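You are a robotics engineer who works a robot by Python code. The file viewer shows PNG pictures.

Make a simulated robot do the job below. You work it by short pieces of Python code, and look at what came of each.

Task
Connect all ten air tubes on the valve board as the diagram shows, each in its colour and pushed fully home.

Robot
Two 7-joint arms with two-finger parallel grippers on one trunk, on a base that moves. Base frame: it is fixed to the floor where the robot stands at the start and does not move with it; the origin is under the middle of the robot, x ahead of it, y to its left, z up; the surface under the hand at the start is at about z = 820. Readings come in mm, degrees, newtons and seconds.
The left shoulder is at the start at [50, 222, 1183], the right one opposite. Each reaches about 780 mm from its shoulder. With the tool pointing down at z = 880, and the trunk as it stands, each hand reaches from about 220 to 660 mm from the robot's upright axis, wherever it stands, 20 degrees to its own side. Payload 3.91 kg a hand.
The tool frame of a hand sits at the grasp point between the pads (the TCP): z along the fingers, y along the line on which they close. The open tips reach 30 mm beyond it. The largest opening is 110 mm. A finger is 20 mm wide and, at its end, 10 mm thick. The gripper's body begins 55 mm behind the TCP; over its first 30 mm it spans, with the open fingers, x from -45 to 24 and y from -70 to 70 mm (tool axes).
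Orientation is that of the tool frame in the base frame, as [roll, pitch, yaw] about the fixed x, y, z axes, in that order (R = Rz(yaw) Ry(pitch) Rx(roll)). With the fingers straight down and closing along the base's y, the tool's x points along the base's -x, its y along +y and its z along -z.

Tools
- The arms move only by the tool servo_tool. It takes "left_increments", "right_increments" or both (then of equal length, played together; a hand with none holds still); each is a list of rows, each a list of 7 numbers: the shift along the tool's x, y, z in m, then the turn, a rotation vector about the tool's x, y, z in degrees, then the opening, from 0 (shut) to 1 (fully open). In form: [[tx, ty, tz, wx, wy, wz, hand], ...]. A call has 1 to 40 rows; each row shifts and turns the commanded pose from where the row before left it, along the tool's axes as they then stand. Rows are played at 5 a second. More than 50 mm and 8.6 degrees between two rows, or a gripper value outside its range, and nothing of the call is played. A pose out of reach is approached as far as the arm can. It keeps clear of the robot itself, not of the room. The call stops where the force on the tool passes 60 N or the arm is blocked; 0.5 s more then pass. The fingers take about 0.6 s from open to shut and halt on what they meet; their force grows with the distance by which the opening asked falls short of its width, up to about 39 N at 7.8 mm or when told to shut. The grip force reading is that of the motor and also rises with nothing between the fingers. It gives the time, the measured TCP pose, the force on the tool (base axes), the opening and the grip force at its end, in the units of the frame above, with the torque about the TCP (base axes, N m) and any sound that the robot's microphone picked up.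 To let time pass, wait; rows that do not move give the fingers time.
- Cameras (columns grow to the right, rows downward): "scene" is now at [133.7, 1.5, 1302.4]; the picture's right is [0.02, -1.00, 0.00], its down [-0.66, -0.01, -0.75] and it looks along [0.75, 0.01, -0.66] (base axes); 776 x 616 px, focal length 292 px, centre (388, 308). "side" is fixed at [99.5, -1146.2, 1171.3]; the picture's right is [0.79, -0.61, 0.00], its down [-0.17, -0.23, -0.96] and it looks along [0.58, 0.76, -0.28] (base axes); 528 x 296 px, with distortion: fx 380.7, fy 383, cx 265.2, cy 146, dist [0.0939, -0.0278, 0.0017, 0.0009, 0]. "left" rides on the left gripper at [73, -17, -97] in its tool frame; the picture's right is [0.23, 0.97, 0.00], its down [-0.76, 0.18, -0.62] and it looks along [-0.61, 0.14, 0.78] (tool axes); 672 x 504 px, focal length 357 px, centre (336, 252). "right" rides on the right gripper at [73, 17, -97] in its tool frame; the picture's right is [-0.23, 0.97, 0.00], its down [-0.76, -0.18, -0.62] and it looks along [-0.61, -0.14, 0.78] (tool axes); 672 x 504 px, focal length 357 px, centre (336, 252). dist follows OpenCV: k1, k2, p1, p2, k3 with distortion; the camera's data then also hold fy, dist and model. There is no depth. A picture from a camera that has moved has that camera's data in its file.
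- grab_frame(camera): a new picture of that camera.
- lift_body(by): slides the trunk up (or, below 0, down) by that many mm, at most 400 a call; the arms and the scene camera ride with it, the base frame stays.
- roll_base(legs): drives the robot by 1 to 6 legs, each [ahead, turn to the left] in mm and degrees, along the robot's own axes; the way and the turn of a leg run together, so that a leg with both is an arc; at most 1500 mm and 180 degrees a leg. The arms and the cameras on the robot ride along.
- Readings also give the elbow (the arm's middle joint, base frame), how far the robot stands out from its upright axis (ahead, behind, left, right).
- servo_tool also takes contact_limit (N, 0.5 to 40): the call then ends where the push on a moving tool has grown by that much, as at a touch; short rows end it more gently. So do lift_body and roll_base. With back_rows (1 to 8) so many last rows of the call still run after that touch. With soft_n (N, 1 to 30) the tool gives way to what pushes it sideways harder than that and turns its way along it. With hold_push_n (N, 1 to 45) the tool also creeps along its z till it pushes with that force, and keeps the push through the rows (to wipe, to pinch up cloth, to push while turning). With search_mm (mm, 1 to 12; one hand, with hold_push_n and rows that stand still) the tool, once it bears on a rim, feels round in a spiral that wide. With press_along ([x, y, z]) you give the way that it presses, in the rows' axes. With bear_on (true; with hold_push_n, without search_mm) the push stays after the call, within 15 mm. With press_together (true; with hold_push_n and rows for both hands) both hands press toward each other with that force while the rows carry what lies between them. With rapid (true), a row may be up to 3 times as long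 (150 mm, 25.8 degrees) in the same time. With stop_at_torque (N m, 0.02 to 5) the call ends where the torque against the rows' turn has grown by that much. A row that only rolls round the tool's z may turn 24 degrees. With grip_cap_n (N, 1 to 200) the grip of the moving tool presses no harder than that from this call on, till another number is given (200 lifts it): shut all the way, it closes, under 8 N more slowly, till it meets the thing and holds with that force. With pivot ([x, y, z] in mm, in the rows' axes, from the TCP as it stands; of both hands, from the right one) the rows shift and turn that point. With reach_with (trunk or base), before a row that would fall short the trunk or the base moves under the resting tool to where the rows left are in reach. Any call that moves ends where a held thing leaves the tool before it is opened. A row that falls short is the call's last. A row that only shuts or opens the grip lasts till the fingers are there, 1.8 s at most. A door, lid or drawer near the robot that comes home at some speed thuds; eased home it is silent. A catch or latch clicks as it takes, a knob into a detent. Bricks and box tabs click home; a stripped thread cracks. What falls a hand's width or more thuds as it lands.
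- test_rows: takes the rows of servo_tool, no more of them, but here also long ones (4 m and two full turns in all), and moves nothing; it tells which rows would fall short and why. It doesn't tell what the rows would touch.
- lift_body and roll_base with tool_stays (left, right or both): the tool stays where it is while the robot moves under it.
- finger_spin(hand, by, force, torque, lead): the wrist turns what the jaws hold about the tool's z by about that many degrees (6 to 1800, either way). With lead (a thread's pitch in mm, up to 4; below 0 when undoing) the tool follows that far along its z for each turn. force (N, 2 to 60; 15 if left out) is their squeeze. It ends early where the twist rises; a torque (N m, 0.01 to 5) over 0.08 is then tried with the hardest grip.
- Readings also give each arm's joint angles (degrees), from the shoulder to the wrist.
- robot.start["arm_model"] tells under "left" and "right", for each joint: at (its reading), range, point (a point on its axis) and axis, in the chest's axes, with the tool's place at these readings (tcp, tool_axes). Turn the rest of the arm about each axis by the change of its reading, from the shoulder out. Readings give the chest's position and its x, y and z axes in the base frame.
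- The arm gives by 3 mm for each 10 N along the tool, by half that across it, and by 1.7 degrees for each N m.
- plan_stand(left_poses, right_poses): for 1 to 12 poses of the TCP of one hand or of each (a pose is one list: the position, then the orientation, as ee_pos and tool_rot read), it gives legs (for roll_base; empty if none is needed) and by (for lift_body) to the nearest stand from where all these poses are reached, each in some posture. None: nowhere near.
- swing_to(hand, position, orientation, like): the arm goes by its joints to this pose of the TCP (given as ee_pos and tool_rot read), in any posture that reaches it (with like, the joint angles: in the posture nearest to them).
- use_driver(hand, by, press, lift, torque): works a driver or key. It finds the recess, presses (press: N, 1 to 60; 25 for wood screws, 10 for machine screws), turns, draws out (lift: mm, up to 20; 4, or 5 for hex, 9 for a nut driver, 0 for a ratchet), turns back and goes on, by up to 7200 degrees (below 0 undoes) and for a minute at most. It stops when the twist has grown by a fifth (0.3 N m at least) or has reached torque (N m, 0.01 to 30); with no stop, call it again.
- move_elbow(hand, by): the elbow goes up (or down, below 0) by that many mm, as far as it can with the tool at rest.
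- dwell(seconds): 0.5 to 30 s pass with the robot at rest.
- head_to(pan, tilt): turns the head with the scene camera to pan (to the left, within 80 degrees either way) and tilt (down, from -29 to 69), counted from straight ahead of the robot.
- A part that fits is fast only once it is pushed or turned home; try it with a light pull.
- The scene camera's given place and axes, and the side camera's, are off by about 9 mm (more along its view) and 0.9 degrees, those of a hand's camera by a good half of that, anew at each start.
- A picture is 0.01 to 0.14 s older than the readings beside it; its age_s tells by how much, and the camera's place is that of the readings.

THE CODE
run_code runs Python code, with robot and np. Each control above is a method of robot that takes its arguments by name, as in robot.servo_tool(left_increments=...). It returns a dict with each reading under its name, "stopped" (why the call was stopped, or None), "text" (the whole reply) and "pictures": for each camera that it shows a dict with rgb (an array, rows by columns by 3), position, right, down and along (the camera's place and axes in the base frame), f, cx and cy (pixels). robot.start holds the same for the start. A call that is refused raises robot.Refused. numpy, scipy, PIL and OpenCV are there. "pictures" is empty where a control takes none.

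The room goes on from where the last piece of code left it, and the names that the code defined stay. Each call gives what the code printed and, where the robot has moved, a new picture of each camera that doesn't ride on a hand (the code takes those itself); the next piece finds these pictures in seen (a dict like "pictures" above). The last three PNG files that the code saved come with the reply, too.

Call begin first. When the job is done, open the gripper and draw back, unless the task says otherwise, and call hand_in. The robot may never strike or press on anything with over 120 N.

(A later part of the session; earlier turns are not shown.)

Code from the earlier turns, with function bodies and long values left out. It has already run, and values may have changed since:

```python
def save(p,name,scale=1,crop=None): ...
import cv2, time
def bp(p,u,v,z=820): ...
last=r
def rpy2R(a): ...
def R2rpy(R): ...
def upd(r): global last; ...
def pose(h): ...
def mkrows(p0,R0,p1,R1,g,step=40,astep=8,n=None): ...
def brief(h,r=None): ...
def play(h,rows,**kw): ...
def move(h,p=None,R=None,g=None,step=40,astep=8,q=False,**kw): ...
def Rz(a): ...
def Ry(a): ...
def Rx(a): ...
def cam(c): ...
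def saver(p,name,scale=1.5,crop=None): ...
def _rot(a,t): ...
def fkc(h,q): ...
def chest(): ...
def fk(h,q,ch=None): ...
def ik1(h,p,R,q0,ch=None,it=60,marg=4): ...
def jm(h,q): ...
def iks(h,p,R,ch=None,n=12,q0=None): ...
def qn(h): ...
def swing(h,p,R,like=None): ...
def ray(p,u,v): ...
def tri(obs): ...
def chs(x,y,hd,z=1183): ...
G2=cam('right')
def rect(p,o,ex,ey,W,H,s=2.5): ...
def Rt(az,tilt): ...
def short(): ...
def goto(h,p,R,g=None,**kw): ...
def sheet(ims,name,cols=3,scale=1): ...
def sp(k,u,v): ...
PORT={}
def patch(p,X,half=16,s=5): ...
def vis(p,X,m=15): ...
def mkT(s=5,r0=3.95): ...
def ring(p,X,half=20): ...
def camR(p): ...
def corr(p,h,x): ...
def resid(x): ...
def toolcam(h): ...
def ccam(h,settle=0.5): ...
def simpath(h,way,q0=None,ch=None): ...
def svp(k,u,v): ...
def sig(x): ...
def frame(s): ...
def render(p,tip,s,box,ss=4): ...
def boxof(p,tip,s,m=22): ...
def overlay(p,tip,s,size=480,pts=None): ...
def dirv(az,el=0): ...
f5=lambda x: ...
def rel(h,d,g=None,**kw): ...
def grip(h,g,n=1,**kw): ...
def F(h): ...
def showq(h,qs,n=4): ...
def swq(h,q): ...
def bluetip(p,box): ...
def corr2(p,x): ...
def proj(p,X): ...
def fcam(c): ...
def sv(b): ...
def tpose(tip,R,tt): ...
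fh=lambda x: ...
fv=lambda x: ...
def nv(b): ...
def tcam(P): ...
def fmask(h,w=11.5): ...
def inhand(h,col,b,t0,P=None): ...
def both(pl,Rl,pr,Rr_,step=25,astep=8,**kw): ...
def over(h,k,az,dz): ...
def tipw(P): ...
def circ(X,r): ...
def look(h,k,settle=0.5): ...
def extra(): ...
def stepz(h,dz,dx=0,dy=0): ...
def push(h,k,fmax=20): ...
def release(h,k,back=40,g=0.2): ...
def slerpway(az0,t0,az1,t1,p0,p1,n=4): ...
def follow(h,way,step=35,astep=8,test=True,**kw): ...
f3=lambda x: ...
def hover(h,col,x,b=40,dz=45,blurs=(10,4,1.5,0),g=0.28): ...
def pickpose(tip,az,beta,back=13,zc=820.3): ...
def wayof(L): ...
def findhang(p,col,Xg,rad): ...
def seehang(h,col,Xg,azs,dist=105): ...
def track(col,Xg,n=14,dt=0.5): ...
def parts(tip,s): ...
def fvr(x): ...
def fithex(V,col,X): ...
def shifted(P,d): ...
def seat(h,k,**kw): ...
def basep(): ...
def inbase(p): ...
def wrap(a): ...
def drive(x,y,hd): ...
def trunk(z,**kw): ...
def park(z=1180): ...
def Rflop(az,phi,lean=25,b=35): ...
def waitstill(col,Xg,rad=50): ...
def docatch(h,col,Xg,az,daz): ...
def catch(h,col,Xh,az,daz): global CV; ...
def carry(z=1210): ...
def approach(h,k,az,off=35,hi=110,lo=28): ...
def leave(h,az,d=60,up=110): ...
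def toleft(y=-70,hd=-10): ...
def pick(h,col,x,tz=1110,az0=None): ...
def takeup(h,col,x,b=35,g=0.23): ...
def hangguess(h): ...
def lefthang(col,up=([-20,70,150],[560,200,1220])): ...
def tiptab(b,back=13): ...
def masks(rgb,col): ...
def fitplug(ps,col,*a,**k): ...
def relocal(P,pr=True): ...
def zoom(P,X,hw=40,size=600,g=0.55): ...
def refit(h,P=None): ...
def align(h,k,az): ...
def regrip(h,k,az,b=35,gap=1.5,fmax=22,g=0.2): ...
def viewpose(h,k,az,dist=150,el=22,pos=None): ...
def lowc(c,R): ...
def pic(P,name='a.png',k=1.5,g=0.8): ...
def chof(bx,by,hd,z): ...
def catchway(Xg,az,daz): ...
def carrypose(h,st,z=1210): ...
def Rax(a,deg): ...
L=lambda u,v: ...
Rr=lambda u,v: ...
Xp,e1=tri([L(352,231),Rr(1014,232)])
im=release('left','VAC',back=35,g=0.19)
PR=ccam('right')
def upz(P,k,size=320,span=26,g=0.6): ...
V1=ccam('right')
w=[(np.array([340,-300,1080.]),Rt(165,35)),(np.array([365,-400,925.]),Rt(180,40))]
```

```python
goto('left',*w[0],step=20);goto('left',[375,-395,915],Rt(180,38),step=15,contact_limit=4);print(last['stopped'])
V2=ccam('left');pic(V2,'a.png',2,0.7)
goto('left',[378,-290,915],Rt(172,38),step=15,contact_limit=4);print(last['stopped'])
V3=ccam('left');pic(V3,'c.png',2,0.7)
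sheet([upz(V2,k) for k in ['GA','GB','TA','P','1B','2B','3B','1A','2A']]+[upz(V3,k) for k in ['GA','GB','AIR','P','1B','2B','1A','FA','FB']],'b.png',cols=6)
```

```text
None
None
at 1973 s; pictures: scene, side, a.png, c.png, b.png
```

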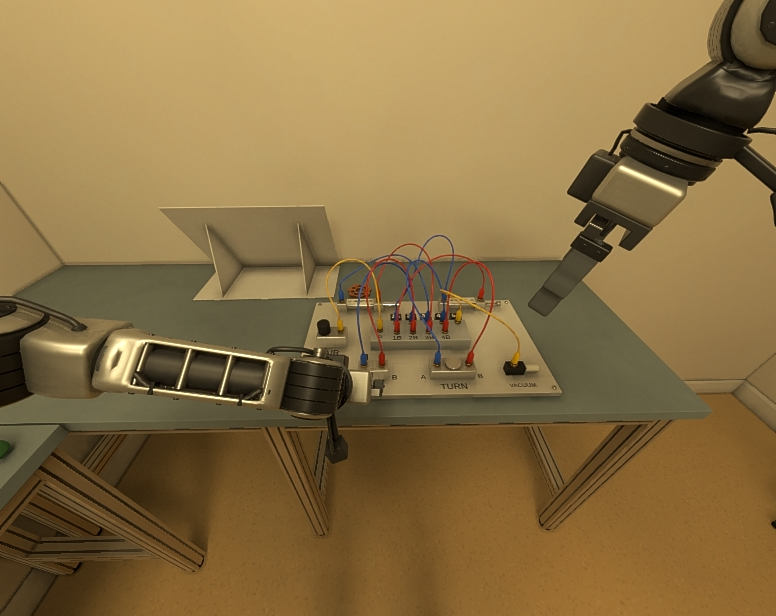

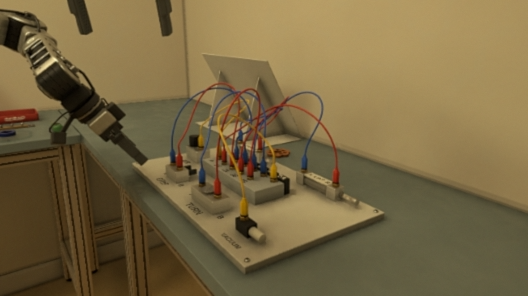

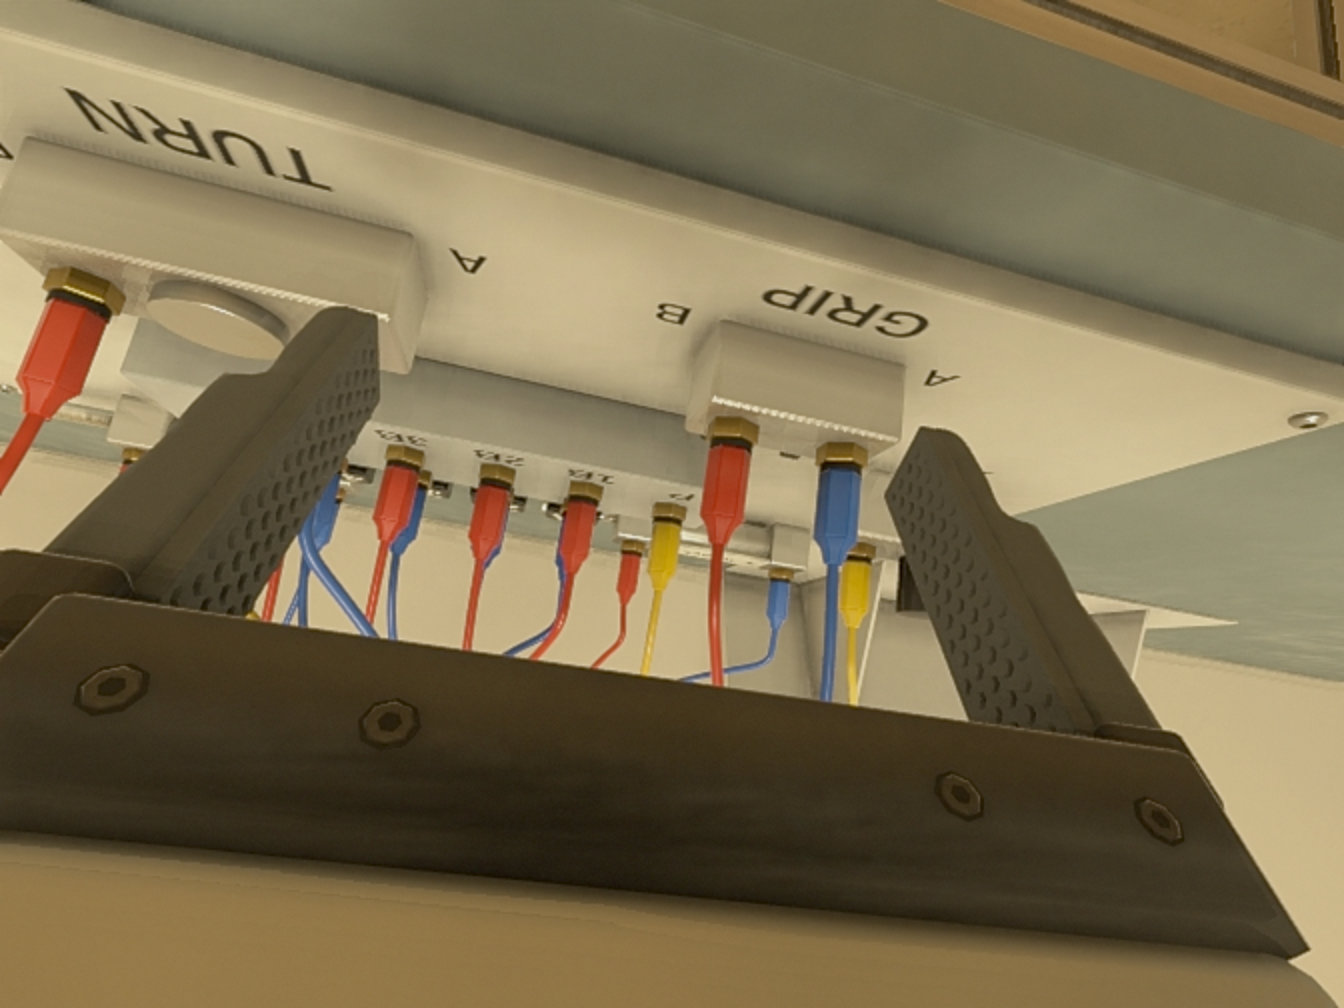

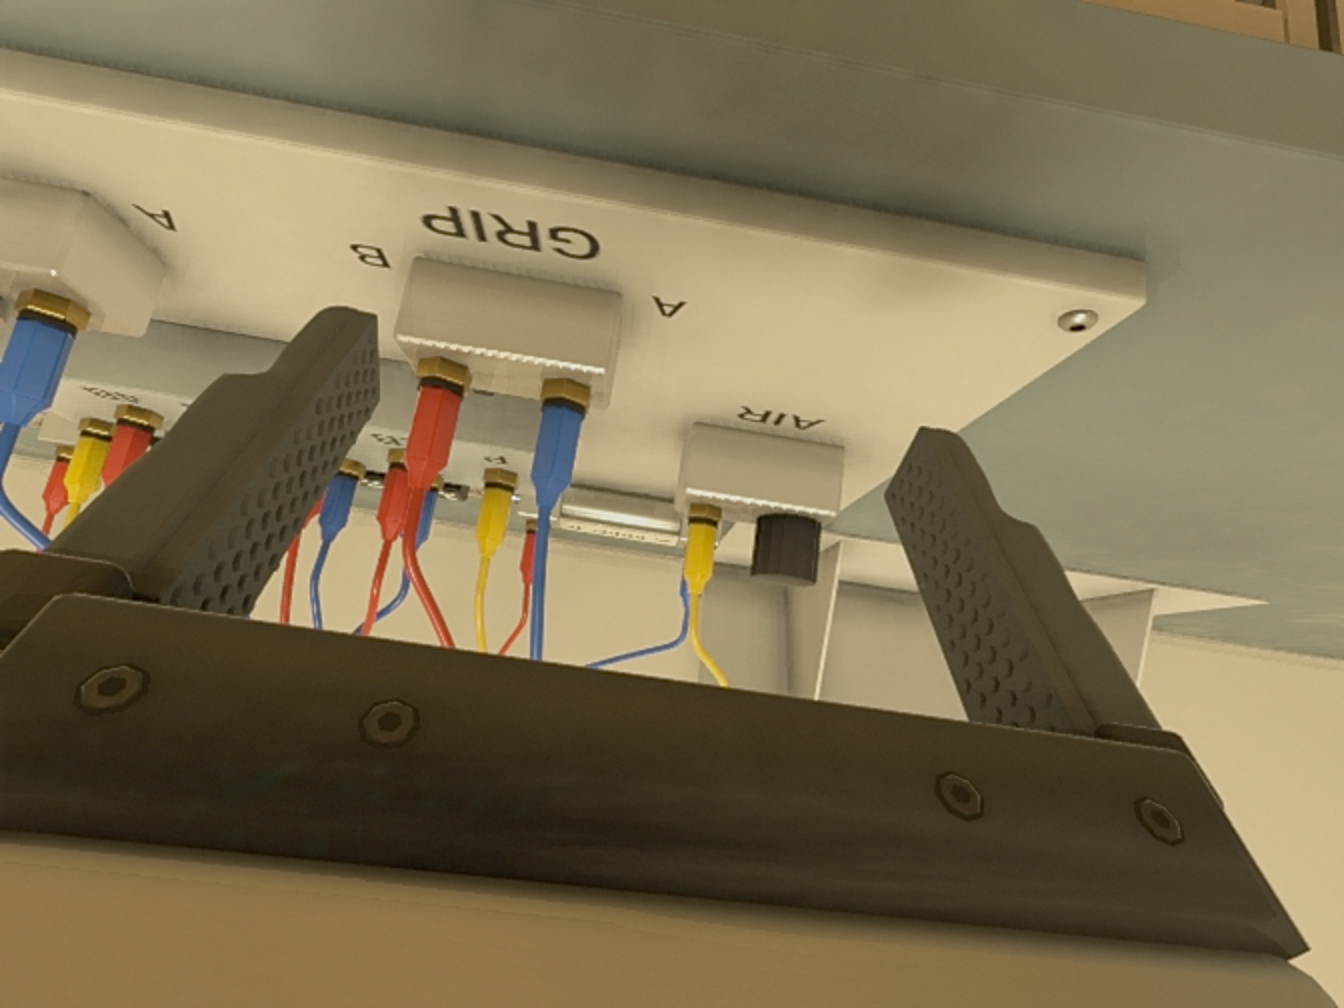

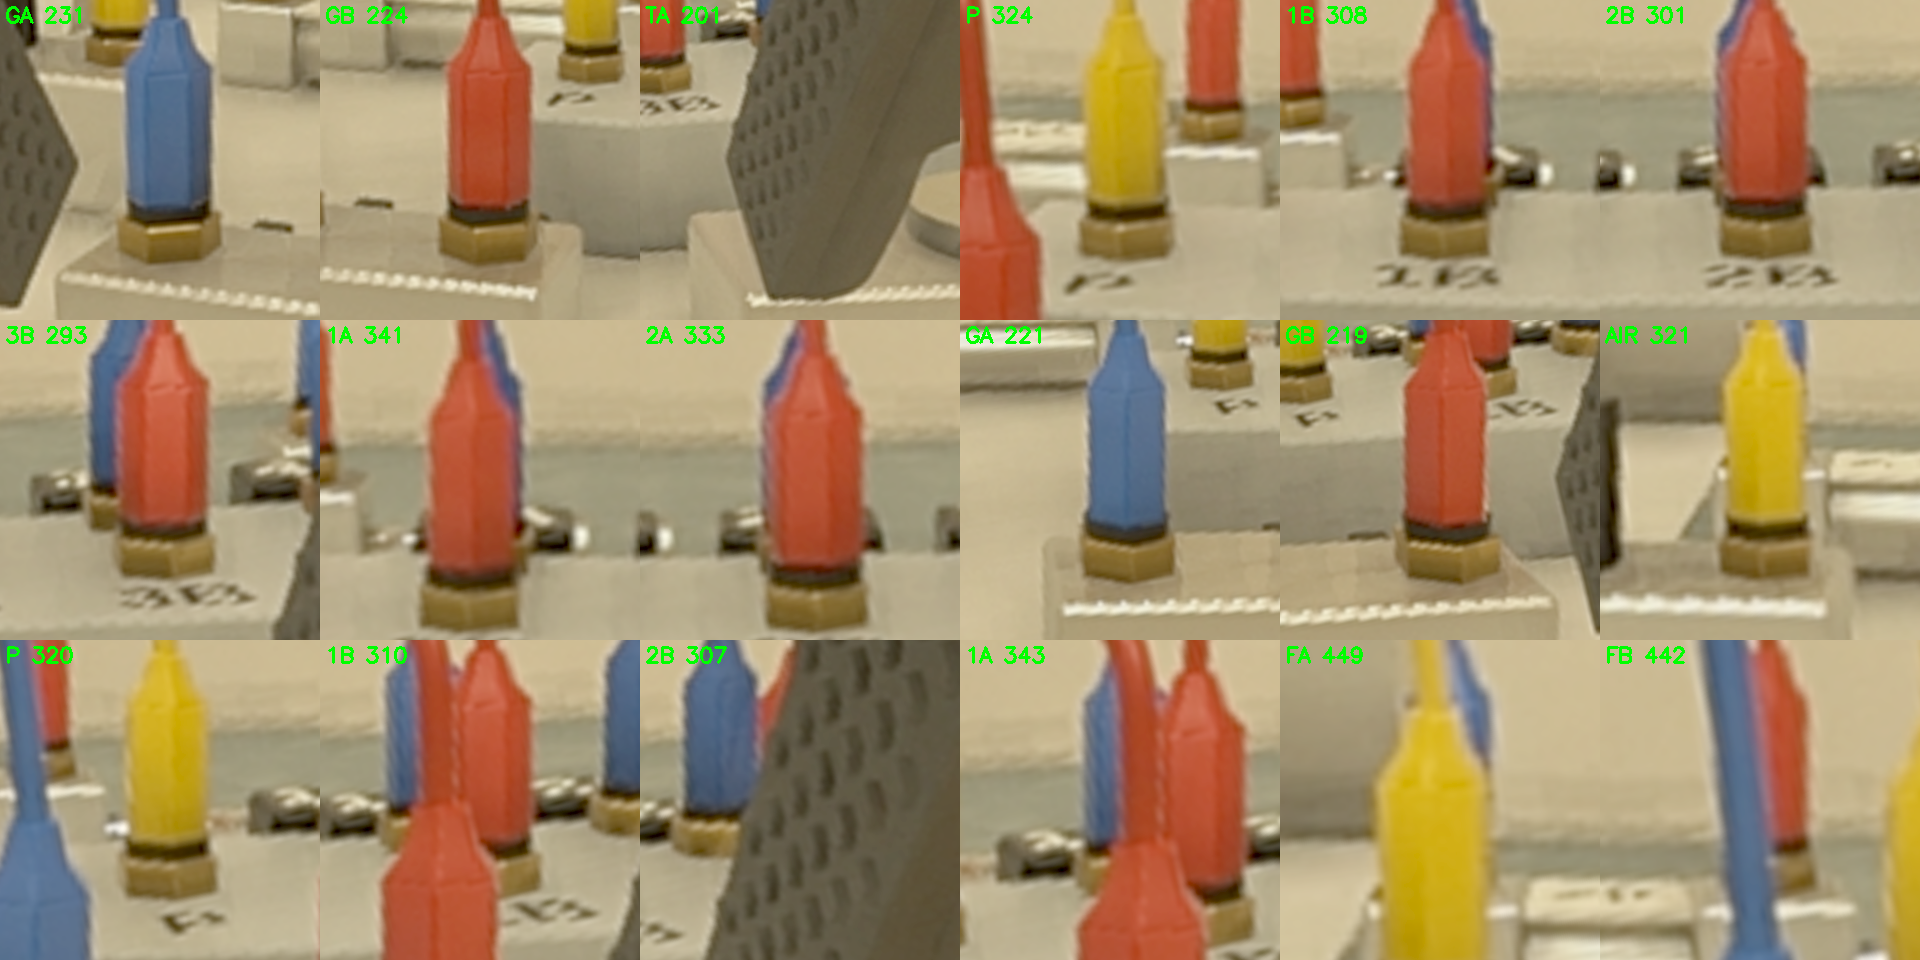

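```python
goto('left',[378,-330,925],Rt(165,38),step=15,contact_limit=4);V4=ccam('left')
goto('left',[330,-290,960],Rt(165,35),step=15);goto('left',[310,-200,1120],Rt(140,20),step=25)
sheet([upz(V2,k) for k in ['FA','FB','TB','AIR']]+[upz(V1,'LB'),upz(V1,'FA')]+[upz(V4,k) for k in ['1A','2A','FA','FB','2B','TA']],'b.png',cols=6)
import os,glob
print(sorted([(int(os.path.getmtime(f))%100000,f) for f in glob.glob('*.png')]))
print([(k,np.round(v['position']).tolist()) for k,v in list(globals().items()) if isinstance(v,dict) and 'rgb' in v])
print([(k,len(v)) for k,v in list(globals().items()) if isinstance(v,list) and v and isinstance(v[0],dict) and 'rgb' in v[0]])
```

```text
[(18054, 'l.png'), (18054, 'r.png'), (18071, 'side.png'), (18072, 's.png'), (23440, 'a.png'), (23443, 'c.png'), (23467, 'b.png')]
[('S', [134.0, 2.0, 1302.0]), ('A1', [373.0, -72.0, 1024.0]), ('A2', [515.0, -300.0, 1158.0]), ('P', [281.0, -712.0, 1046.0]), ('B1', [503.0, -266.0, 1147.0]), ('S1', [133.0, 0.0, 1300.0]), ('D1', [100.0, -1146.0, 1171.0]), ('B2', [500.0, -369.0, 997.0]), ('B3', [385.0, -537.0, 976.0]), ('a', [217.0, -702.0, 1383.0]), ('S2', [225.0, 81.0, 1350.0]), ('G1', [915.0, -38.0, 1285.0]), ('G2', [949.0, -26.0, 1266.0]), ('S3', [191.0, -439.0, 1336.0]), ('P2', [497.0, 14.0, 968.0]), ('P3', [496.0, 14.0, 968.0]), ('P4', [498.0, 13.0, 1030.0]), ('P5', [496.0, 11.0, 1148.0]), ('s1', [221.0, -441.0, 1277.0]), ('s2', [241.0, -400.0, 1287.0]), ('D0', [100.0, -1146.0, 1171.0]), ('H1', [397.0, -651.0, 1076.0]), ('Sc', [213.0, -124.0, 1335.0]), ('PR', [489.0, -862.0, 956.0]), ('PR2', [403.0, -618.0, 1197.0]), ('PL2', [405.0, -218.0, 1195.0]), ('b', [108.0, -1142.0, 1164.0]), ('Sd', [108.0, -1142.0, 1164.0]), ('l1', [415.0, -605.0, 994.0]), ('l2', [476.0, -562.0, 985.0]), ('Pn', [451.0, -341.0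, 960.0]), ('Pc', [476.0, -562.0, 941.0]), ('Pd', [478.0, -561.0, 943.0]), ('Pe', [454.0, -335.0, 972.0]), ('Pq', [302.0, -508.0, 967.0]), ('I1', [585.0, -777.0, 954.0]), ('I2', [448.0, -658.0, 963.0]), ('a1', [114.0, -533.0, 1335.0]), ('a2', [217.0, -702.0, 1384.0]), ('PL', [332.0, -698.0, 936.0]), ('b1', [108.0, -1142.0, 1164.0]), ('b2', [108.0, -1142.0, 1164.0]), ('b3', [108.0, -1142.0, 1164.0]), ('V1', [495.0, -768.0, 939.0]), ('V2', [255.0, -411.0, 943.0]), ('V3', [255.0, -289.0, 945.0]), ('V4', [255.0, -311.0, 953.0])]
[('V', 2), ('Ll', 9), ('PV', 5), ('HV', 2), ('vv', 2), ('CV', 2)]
at 1979 s; pictures: scene, side, b.png
```

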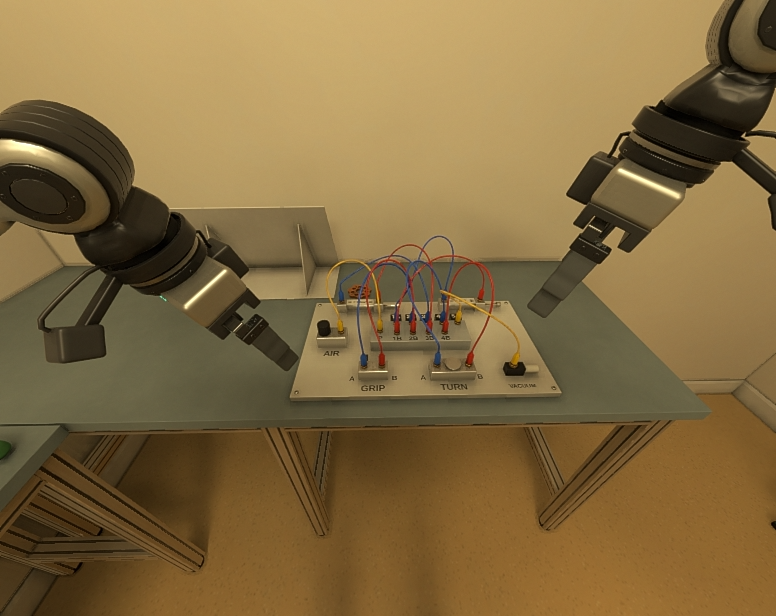

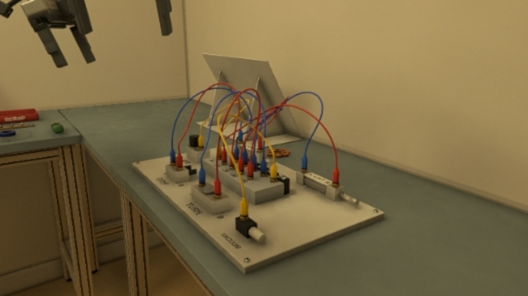

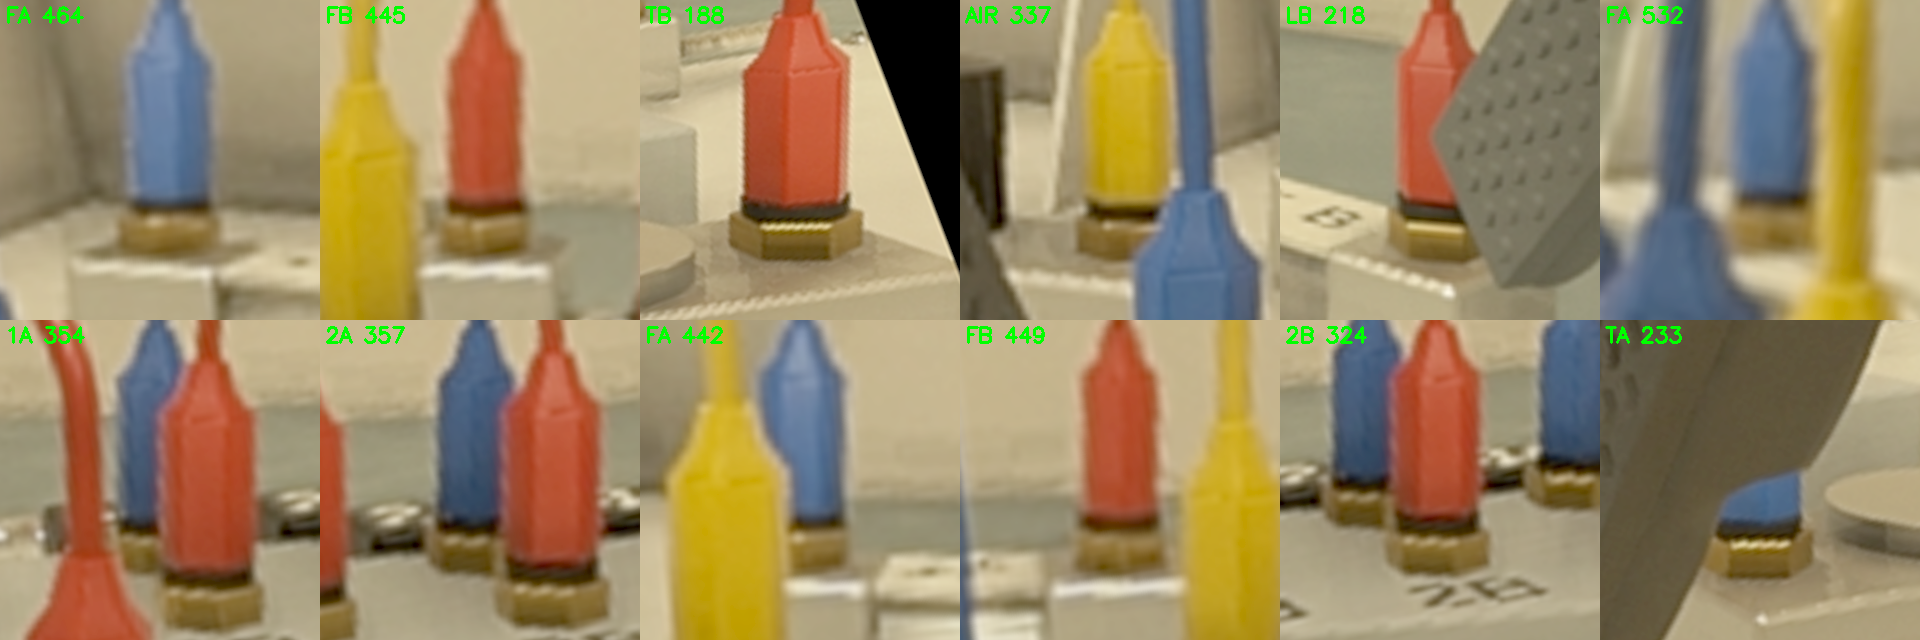

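```python
pic(G2,'a.png',2,0.8)
hd=basep()[2];grip('right',1.0)
both(inbase([340,270,1190]),Rt(hd+135,15),inbase([340,-270,1190]),Rt(hd-135,15))
upd(robot.head_to(pan=-12,tilt=33));upd(robot.dwell(seconds=3));print(extra())
a=fcam('scene');save(zoom(a,[570,-450,910],135,1350,0.8),'b.png')
brief('left');brief('right')
```

```text
[]
left t 1985.6 pos [271.9, -54.7, 1189.3] rot [180.0, 15.1, 135.7] F [0.6, -0.2, -0.5] w 109.7 gf 0.2 
right t 1985.6 pos [277.5, -594.9, 1189.9] rot [179.9, 14.8, -134.2] F [0.5, 0.4, 0.3] w 109.6 gf 0.1
at 1986 s; pictures: scene, side, a.png, b.png
```

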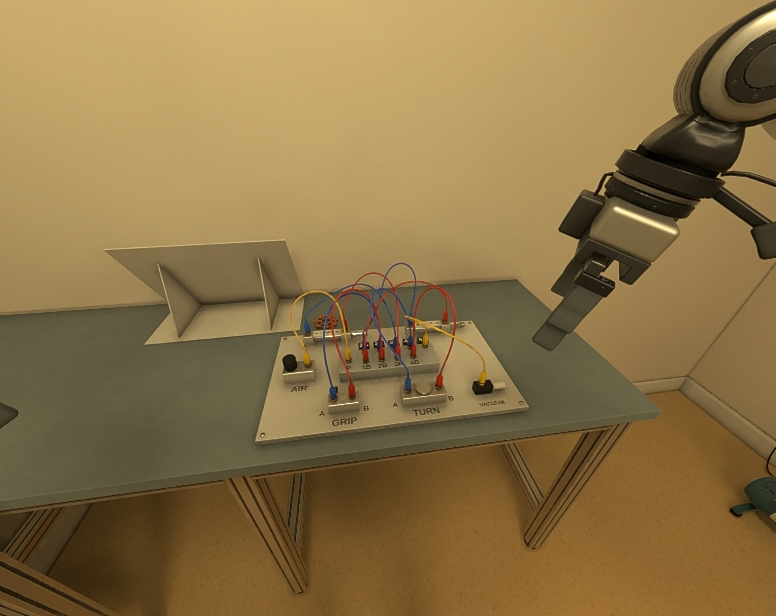

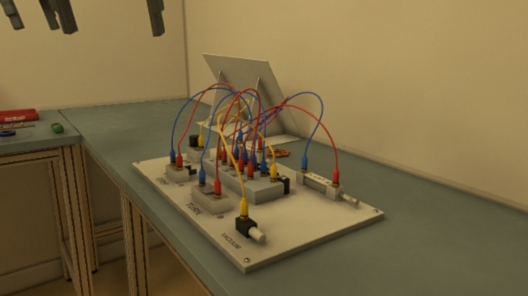

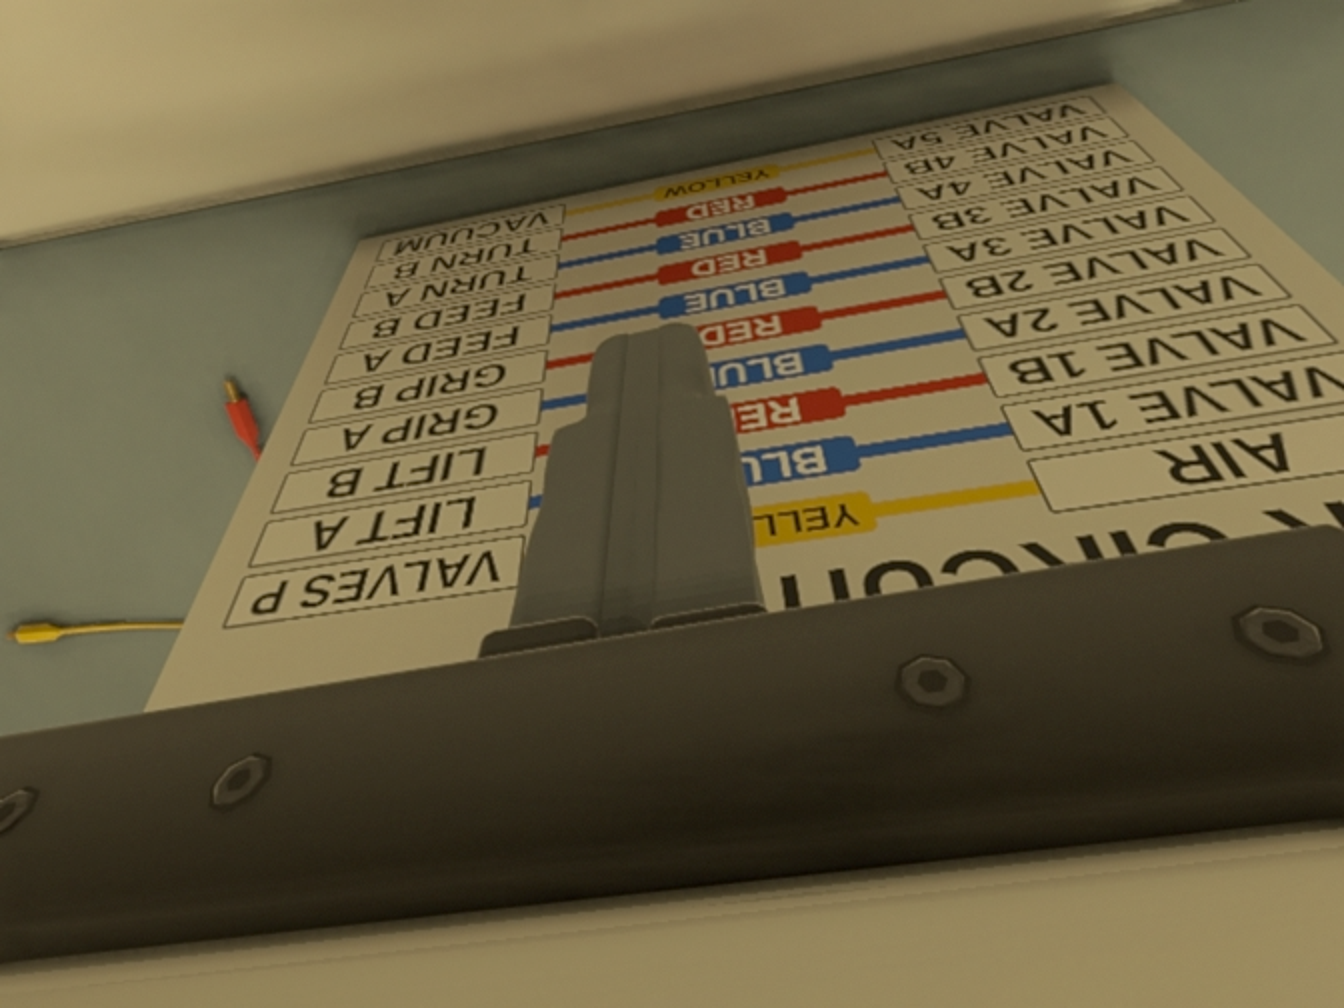

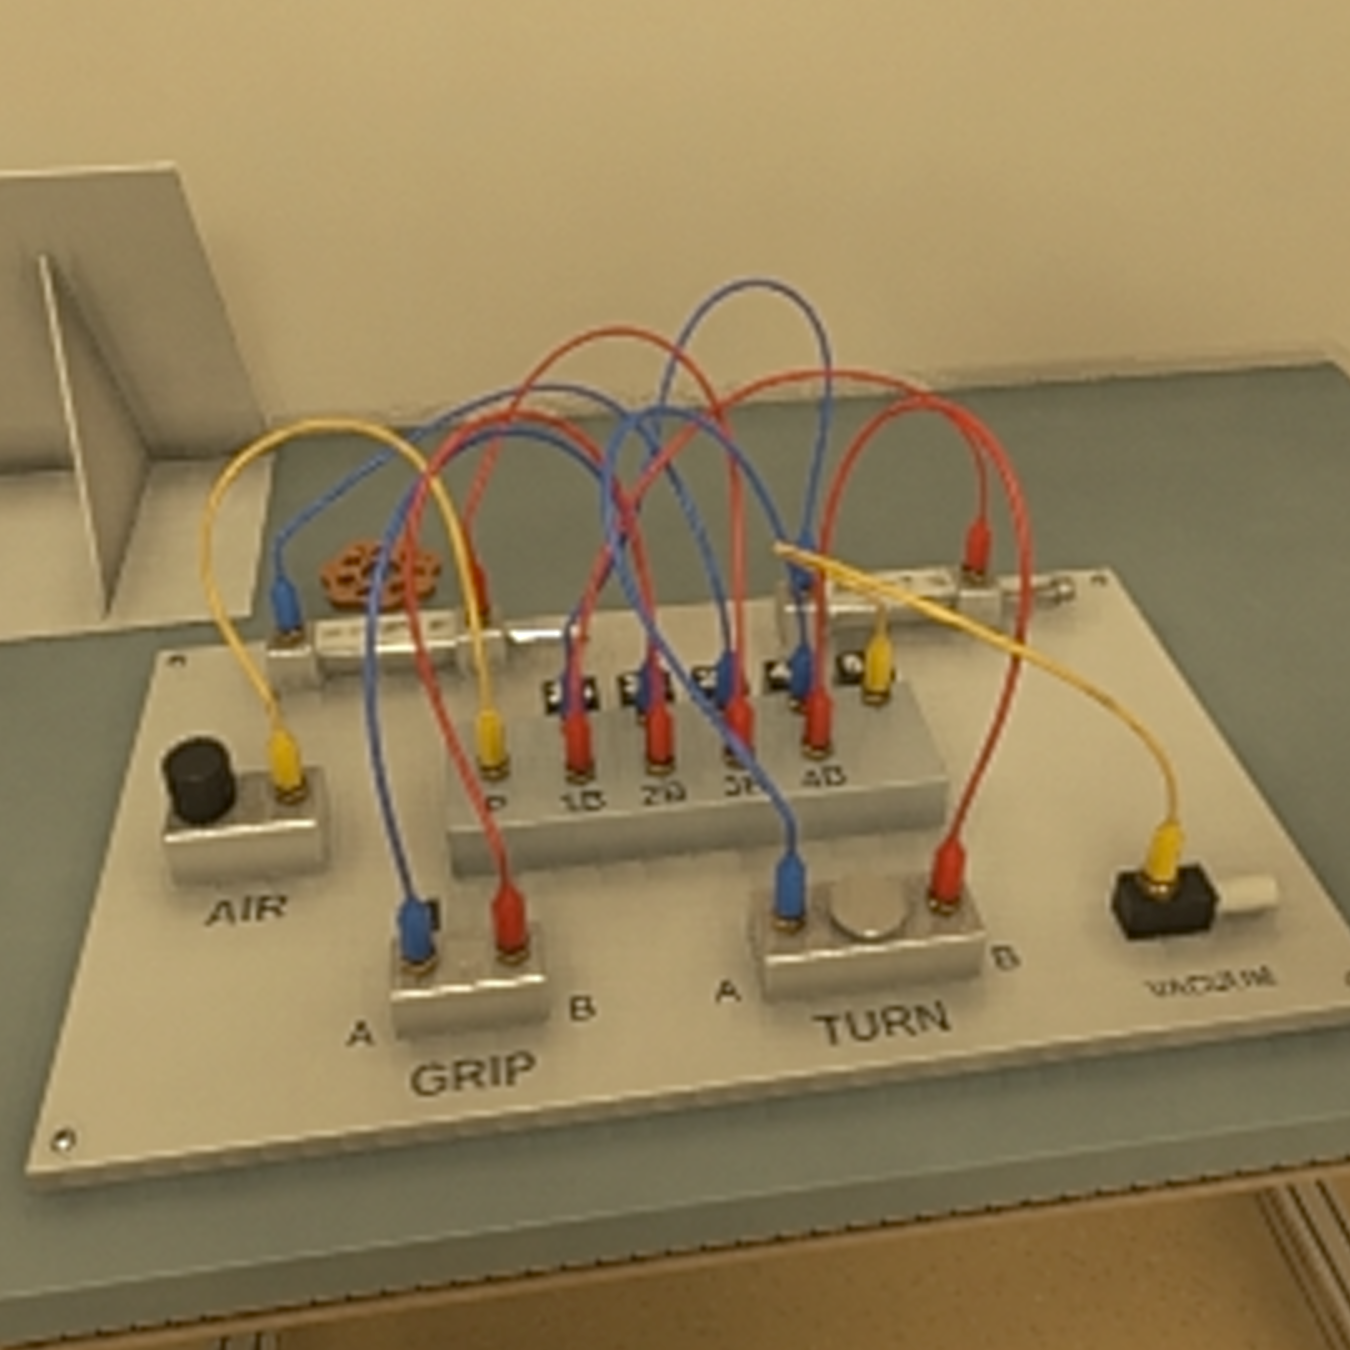

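Request:
hand_in()

```text
Handed in.
```

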